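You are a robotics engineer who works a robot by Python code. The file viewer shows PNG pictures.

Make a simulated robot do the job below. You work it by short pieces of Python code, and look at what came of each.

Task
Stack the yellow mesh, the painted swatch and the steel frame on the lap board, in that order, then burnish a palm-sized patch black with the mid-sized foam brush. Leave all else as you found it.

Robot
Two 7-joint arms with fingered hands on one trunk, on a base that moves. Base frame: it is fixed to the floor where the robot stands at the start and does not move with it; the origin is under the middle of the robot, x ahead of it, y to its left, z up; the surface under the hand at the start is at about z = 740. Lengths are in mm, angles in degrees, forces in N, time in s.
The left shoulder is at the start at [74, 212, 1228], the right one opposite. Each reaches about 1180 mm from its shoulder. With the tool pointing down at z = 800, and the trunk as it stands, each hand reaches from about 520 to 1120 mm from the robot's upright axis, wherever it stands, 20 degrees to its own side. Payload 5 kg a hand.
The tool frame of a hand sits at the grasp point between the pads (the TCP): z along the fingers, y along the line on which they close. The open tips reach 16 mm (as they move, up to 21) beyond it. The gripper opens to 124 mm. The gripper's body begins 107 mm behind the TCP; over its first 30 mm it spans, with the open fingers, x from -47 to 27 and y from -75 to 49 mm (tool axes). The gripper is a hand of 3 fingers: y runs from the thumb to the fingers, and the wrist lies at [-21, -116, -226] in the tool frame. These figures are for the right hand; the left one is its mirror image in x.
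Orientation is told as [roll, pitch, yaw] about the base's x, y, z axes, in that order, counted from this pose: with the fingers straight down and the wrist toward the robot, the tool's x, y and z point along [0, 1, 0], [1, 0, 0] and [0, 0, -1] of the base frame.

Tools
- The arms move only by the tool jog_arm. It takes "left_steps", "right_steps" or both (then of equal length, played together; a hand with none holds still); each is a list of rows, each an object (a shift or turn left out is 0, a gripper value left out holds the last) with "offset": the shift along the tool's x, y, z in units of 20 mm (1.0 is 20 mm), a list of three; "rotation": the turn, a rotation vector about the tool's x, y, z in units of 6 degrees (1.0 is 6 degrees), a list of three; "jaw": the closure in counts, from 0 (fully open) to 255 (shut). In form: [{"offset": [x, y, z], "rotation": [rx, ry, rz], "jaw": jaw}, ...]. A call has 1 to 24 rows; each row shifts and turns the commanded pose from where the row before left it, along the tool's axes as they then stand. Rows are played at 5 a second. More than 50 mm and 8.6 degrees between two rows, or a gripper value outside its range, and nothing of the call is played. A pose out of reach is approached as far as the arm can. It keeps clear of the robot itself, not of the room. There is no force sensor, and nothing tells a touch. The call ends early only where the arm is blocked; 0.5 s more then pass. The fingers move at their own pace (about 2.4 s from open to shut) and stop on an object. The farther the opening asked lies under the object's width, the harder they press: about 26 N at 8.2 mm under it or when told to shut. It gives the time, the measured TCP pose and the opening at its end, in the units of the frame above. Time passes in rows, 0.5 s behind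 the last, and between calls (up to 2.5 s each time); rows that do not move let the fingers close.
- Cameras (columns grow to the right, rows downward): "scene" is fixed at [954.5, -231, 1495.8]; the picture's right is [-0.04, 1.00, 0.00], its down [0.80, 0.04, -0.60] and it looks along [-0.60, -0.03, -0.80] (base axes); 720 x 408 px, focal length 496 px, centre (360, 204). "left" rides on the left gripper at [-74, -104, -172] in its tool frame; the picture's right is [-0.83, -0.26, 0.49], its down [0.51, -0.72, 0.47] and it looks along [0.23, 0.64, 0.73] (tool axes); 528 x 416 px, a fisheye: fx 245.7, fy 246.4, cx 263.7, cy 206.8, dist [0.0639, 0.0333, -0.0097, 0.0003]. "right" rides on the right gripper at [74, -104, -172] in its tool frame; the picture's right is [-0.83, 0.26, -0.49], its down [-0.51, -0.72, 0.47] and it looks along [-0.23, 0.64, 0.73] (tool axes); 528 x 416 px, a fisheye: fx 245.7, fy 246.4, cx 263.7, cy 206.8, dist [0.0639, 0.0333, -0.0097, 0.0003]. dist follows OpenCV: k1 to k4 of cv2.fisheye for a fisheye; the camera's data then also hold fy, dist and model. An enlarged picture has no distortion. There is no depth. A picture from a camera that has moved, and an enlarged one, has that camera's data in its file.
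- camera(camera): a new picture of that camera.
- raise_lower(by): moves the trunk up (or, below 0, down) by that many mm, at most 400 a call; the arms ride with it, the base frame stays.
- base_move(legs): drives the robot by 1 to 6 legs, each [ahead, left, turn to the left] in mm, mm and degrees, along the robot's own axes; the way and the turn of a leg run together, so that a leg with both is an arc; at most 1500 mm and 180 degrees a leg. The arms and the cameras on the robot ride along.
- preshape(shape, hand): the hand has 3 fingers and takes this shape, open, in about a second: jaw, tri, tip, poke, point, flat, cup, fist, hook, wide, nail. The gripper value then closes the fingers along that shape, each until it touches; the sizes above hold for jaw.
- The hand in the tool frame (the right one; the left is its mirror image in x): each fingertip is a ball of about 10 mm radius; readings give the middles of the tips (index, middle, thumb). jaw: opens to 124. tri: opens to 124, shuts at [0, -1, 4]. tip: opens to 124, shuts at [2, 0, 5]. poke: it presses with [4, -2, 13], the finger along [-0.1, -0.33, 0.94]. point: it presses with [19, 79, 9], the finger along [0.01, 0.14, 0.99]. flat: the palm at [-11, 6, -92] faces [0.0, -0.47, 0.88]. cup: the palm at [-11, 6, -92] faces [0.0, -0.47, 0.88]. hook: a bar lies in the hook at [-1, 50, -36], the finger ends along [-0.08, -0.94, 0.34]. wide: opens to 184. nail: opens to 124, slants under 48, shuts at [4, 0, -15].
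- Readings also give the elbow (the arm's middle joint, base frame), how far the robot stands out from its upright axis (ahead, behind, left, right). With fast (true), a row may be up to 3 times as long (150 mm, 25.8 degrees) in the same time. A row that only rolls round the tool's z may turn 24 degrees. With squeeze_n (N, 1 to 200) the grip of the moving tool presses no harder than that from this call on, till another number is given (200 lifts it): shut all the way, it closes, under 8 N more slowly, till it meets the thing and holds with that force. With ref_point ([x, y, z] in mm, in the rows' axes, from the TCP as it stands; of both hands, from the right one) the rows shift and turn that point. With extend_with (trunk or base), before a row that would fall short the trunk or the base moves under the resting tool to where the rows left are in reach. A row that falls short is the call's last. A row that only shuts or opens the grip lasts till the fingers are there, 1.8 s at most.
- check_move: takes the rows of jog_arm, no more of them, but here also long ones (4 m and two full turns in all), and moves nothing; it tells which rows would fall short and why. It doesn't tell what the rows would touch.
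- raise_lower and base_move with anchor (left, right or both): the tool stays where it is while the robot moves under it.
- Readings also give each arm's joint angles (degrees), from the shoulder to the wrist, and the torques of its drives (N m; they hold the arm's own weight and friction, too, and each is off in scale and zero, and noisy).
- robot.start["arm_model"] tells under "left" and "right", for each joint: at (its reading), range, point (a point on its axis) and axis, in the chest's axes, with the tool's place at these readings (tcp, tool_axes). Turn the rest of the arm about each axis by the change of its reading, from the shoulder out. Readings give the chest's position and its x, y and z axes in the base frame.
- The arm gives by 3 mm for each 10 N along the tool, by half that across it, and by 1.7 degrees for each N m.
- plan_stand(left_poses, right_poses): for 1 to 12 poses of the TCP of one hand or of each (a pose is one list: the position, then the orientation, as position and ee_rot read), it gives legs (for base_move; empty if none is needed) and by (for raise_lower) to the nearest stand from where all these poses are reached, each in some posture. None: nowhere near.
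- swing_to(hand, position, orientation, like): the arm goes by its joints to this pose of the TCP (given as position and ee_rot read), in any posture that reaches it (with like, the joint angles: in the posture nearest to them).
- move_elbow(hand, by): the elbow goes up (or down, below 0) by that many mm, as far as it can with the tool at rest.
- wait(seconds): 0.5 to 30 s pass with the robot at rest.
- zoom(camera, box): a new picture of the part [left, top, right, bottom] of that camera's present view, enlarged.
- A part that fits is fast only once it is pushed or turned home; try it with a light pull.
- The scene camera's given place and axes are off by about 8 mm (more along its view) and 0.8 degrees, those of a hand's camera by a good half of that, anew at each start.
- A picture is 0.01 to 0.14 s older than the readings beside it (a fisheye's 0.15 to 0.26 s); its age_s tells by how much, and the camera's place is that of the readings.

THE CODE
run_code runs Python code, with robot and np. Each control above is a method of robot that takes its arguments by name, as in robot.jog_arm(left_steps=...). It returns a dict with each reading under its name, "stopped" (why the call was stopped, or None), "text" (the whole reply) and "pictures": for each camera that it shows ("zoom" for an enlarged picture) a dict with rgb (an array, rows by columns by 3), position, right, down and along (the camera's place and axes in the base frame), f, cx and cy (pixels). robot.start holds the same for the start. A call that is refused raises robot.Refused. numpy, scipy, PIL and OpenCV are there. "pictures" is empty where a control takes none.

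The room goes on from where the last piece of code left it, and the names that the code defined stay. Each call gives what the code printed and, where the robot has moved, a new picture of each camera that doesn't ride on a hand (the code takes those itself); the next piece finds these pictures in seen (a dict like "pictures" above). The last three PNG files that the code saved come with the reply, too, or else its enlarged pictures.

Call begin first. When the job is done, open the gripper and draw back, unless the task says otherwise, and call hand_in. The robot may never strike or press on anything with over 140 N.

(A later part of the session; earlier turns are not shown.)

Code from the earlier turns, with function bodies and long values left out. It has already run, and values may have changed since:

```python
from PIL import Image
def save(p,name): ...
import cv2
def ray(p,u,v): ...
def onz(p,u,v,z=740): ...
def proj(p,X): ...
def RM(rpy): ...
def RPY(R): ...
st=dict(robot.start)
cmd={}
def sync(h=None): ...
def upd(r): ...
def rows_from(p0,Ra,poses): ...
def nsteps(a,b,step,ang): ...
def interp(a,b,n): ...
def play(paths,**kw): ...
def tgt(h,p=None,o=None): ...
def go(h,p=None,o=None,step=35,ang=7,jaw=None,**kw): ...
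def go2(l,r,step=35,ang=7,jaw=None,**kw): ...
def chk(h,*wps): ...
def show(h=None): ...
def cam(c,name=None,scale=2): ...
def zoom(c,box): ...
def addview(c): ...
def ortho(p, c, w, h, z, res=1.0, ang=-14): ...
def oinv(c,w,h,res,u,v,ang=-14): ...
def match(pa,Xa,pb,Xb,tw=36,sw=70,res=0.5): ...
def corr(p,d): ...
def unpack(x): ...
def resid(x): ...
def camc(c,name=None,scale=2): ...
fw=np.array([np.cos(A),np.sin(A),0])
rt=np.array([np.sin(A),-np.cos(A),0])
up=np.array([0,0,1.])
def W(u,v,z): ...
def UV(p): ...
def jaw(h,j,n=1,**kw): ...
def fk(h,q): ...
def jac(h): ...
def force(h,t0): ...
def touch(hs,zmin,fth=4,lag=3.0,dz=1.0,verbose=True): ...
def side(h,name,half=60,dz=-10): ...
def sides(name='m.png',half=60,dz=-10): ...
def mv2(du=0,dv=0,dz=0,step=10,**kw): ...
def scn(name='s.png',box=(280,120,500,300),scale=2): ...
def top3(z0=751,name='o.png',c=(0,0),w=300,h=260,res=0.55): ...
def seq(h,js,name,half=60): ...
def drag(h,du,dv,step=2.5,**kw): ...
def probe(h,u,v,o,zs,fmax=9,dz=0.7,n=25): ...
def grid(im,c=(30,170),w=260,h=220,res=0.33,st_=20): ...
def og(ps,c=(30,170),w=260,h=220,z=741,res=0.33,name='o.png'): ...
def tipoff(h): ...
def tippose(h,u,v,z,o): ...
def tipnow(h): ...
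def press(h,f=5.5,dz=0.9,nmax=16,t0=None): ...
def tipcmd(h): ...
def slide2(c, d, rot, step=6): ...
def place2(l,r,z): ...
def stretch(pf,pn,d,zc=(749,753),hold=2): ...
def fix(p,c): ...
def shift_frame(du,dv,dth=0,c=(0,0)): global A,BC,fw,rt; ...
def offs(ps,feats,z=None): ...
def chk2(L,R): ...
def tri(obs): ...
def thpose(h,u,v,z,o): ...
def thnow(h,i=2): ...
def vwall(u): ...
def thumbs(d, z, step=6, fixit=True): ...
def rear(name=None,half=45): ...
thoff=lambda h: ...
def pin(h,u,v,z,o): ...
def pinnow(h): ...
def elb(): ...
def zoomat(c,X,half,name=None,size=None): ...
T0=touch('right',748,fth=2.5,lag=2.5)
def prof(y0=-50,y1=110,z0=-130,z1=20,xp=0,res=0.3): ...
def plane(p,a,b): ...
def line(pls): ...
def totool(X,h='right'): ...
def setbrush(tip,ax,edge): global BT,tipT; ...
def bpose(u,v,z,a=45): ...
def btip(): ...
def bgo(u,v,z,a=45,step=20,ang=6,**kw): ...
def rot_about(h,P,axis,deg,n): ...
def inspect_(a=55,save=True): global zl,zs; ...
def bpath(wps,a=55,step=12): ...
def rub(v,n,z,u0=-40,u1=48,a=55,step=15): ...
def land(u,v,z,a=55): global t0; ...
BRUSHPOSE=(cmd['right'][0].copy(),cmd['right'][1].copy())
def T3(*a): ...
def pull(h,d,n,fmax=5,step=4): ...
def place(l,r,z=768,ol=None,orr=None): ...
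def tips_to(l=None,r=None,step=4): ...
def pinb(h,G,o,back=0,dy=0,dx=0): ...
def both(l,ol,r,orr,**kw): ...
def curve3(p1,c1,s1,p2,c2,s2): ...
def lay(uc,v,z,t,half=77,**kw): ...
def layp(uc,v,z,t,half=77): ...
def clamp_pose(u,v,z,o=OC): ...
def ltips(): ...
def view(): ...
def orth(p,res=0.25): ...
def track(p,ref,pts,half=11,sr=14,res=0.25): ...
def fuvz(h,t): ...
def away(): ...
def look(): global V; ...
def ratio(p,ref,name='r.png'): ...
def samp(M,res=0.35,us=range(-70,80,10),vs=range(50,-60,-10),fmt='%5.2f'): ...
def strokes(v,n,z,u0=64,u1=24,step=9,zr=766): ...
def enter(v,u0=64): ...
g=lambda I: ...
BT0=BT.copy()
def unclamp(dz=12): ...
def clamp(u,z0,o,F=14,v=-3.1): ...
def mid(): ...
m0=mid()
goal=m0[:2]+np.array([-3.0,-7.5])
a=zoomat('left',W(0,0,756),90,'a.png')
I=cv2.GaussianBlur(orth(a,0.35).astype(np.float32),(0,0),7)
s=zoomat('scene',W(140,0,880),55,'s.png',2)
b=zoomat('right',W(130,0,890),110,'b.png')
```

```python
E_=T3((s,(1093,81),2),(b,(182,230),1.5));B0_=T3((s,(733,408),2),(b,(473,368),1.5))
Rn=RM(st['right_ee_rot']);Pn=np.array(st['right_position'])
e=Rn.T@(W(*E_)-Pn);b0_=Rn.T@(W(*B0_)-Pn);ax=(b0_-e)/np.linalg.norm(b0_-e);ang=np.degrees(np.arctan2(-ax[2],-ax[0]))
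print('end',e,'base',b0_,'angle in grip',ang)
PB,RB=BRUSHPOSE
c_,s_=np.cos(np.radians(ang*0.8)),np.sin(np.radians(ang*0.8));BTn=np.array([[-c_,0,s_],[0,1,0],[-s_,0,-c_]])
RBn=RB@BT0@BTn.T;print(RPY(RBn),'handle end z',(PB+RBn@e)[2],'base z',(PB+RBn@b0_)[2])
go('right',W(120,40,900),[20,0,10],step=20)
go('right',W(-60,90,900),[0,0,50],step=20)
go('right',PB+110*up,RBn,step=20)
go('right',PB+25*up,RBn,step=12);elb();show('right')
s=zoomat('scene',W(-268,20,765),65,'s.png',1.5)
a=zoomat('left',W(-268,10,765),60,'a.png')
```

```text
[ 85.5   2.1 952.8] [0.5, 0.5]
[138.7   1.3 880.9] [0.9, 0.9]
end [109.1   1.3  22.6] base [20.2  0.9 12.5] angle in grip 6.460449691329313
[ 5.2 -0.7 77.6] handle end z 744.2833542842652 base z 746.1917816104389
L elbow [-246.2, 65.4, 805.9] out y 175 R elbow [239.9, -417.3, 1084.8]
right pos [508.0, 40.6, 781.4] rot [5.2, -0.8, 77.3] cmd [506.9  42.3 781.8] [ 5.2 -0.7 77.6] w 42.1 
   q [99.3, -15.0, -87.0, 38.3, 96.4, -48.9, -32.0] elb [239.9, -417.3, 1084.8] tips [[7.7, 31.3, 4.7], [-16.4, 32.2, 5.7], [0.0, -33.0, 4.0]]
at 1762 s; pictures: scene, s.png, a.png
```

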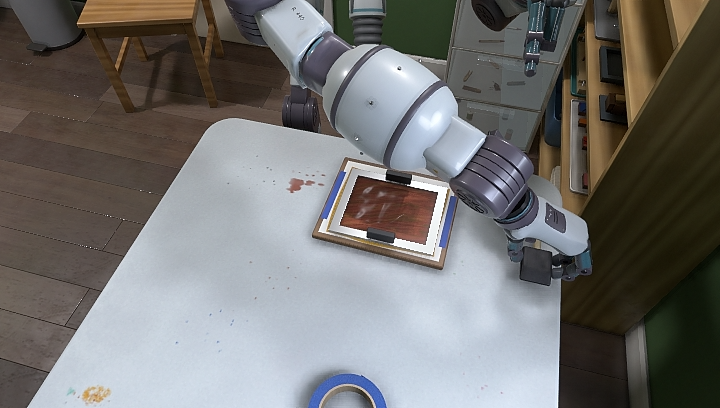

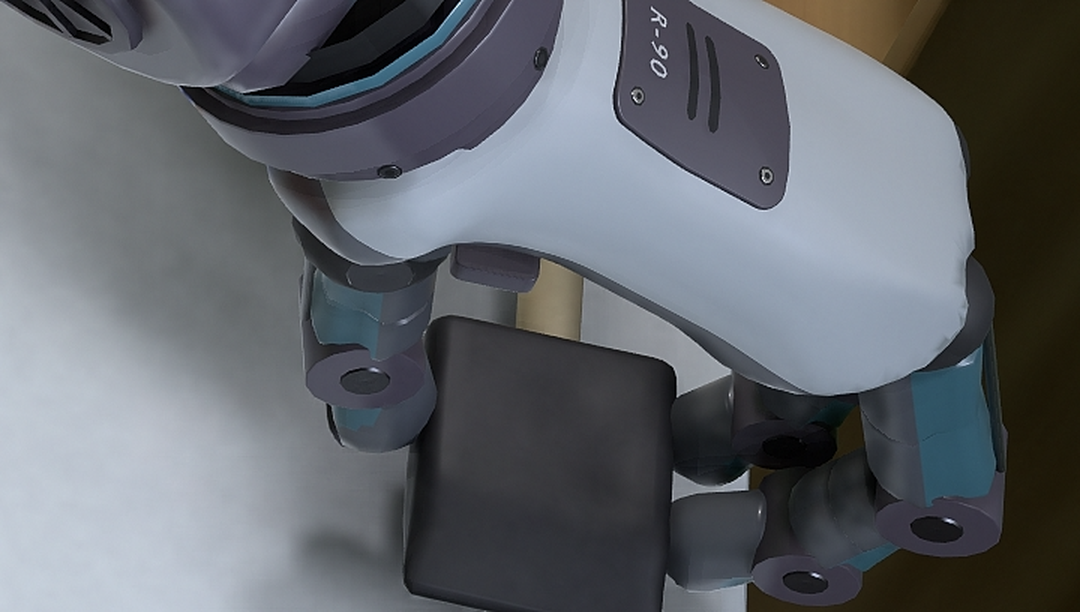

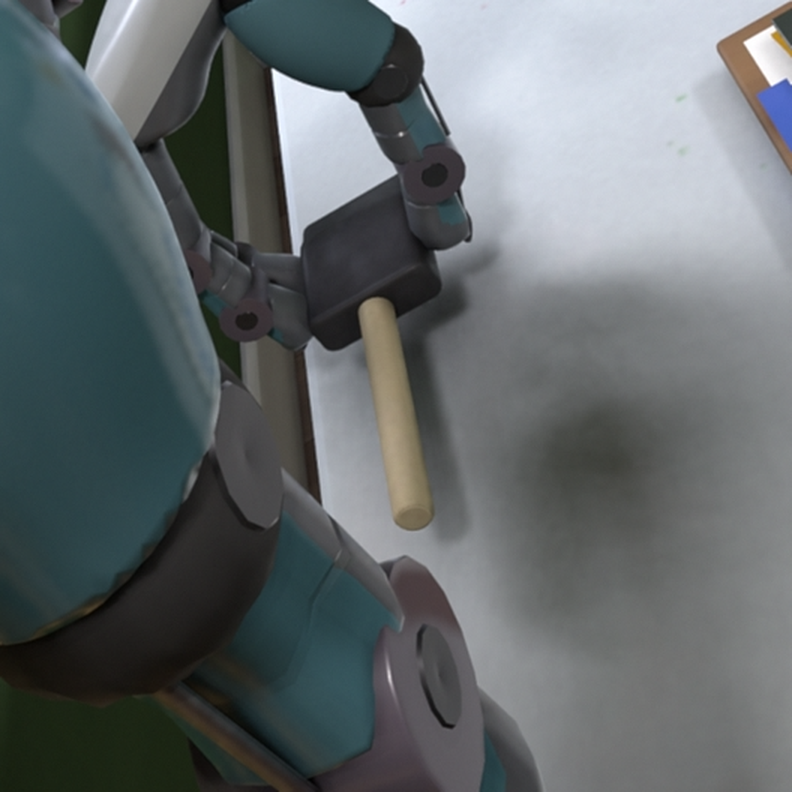

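```python
go('right',PB+9*up,RBn,step=5)
t0=np.array(st['right_joint torques'])
for dz in (6,4.5,3,2,1,0,-1):
    go('right',PB+dz*up,RBn,step=2);f=force('right',t0);print(dz,st['right_position'][2],f)
    if f[2]>2.5:break
jaw('right',165,1,squeeze_n=8);print(st['right_width'])
jaw('right',145,1);print(st['right_width'])
jaw('right',128,2);print(st['right_width'])
go('right',cmd['right'][0]+30*up,step=6)
go('right',PB+120*up,RB,step=20)
go('right',W(-60,90,920),[0,0,50],step=25)
a=zoomat('left',W(-268,10,750),60,'a.png')
s=scn('s.png',(290,130,590,320),2)
```

```text
6 762.0 [-0.4  0.4 -1. ]
4.5 760.8 [-0.2 -0.2  0.3]
3 759.0 [-0.1  0.5 -1. ]
2 759.4 [-0.6 -0.5  0.3]
1 758.3 [ 0.8  0.4 -0.9]
0 757.8 [0.6 0.7 0.5]
-1 757.2 [-0.4 -1.3  4.4]
45.9
55.4
62.6
at 1774 s; pictures: scene, a.png, s.png
```

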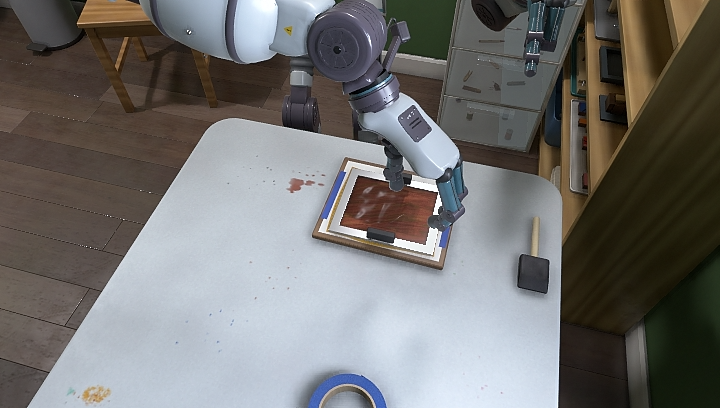

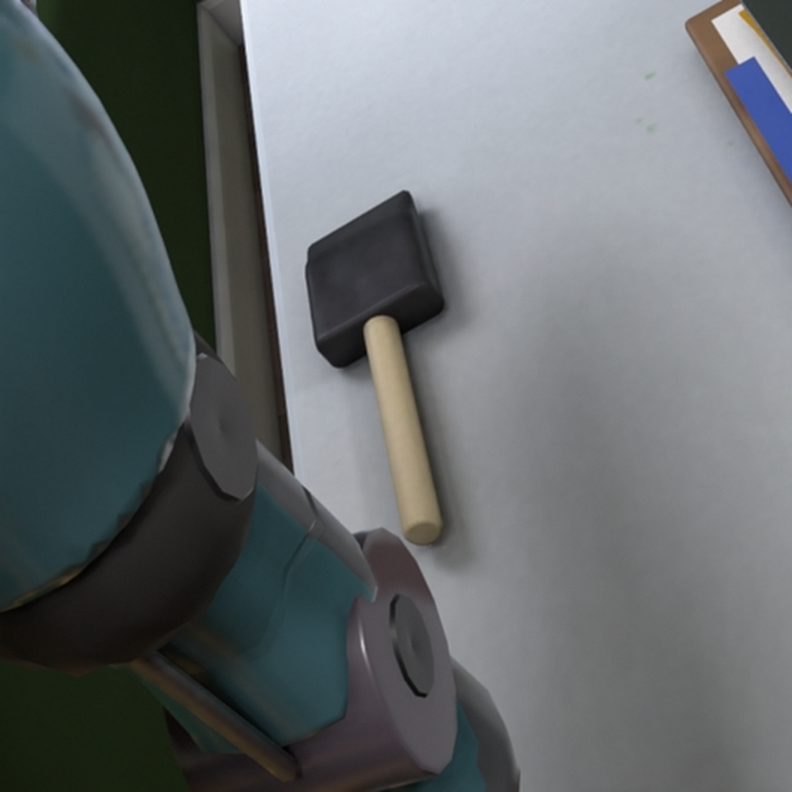

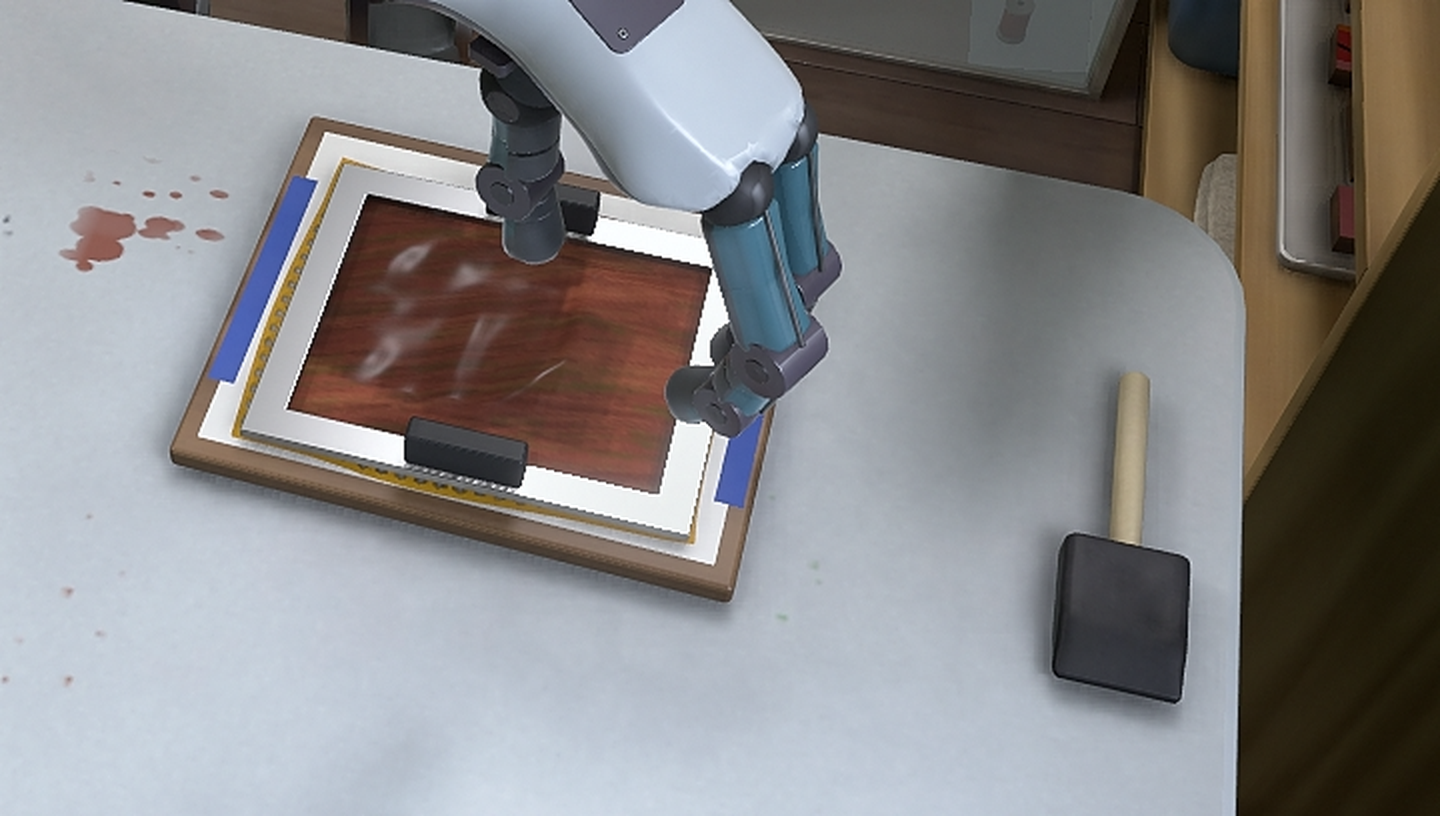

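```python
go('right',W(200,-60,950),[0,-5,10],step=25,jaw=0);jaw('left',0,1);elb()
upd(robot.wait(seconds=3))
now=cam('scene');st0=robot.start['pictures']['scene']['rgb']
Image.fromarray(np.vstack([st0,now['rgb']])).resize((1080,1224),Image.LANCZOS).save('c.png')
s=zoomat('scene',W(0,0,756),85,'s.png',2)
b=zoomat('right',W(0,0,756),65,'b.png');show()
```

```text
L elbow [-245.3, 70.4, 805.4] out y 176 R elbow [192.0, -868.3, 1215.4]
left pos [240.9, 17.5, 979.7] rot [-0.4, -25.3, -14.9] cmd [238.5  18.1 980.4] [  0. -25. -15.] w 114.3 
   q [16.9, 25.0, 38.3, 143.7, 58.5, -79.9, -8.9] elb [-245.3, 70.4, 805.4] tips [[-0.5, 68.8, 3.6], [13.0, -3.7, -57.2], [0.2, -72.1, 2.0]]
right pos [285.5, -385.5, 949.2] rot [0.1, -5.0, 10.0] cmd [ 284.9 -385.1  950. ] [-0. -5. 10.] w 119.0 
   q [117.2, 41.9, -99.8, 140.7, 39.3, -85.1, 93.7] elb [192.0, -868.3, 1215.4] tips [[9.3, 71.1, 4.3], [-16.2, 71.5, 5.1], [0.6, -72.5, 2.1]]
at 1788 s; pictures: scene, c.png, s.png, b.png
```

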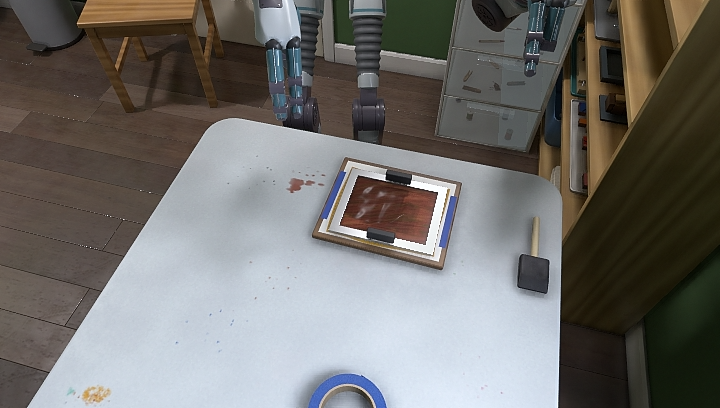

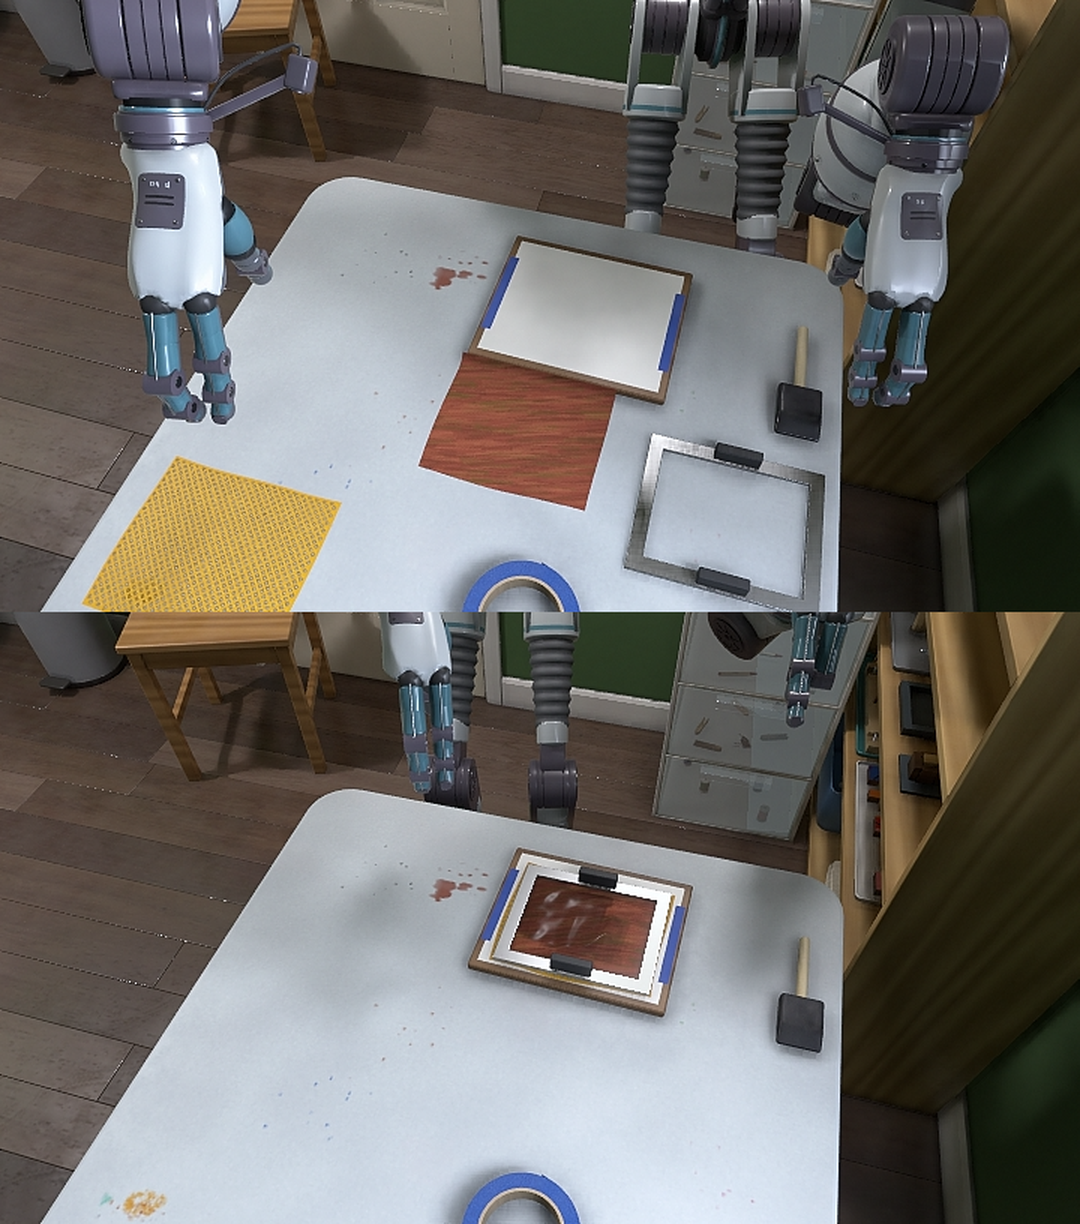

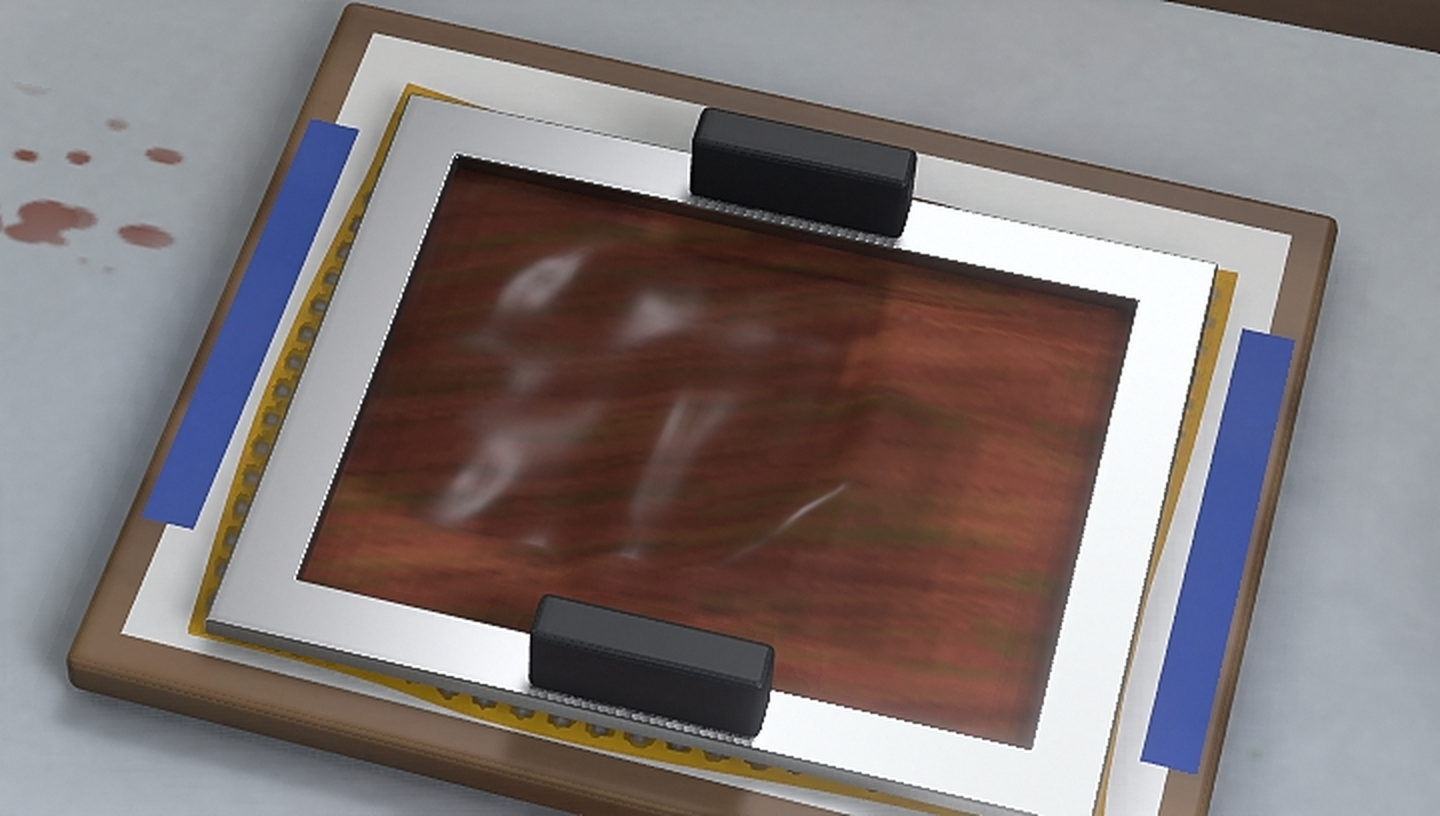

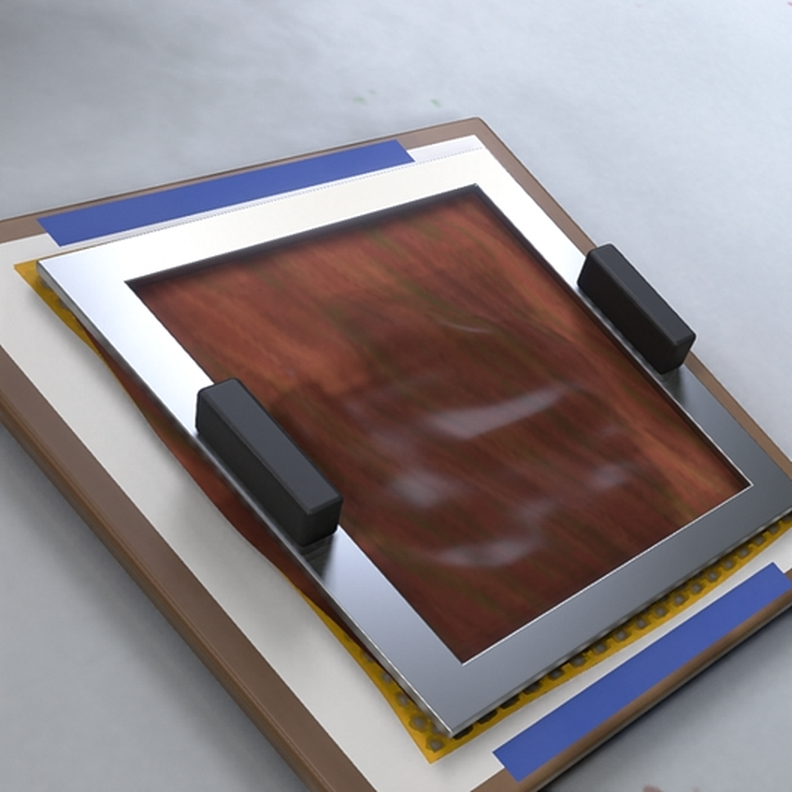

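Request:
hand_in()

```text
Handed in.
```

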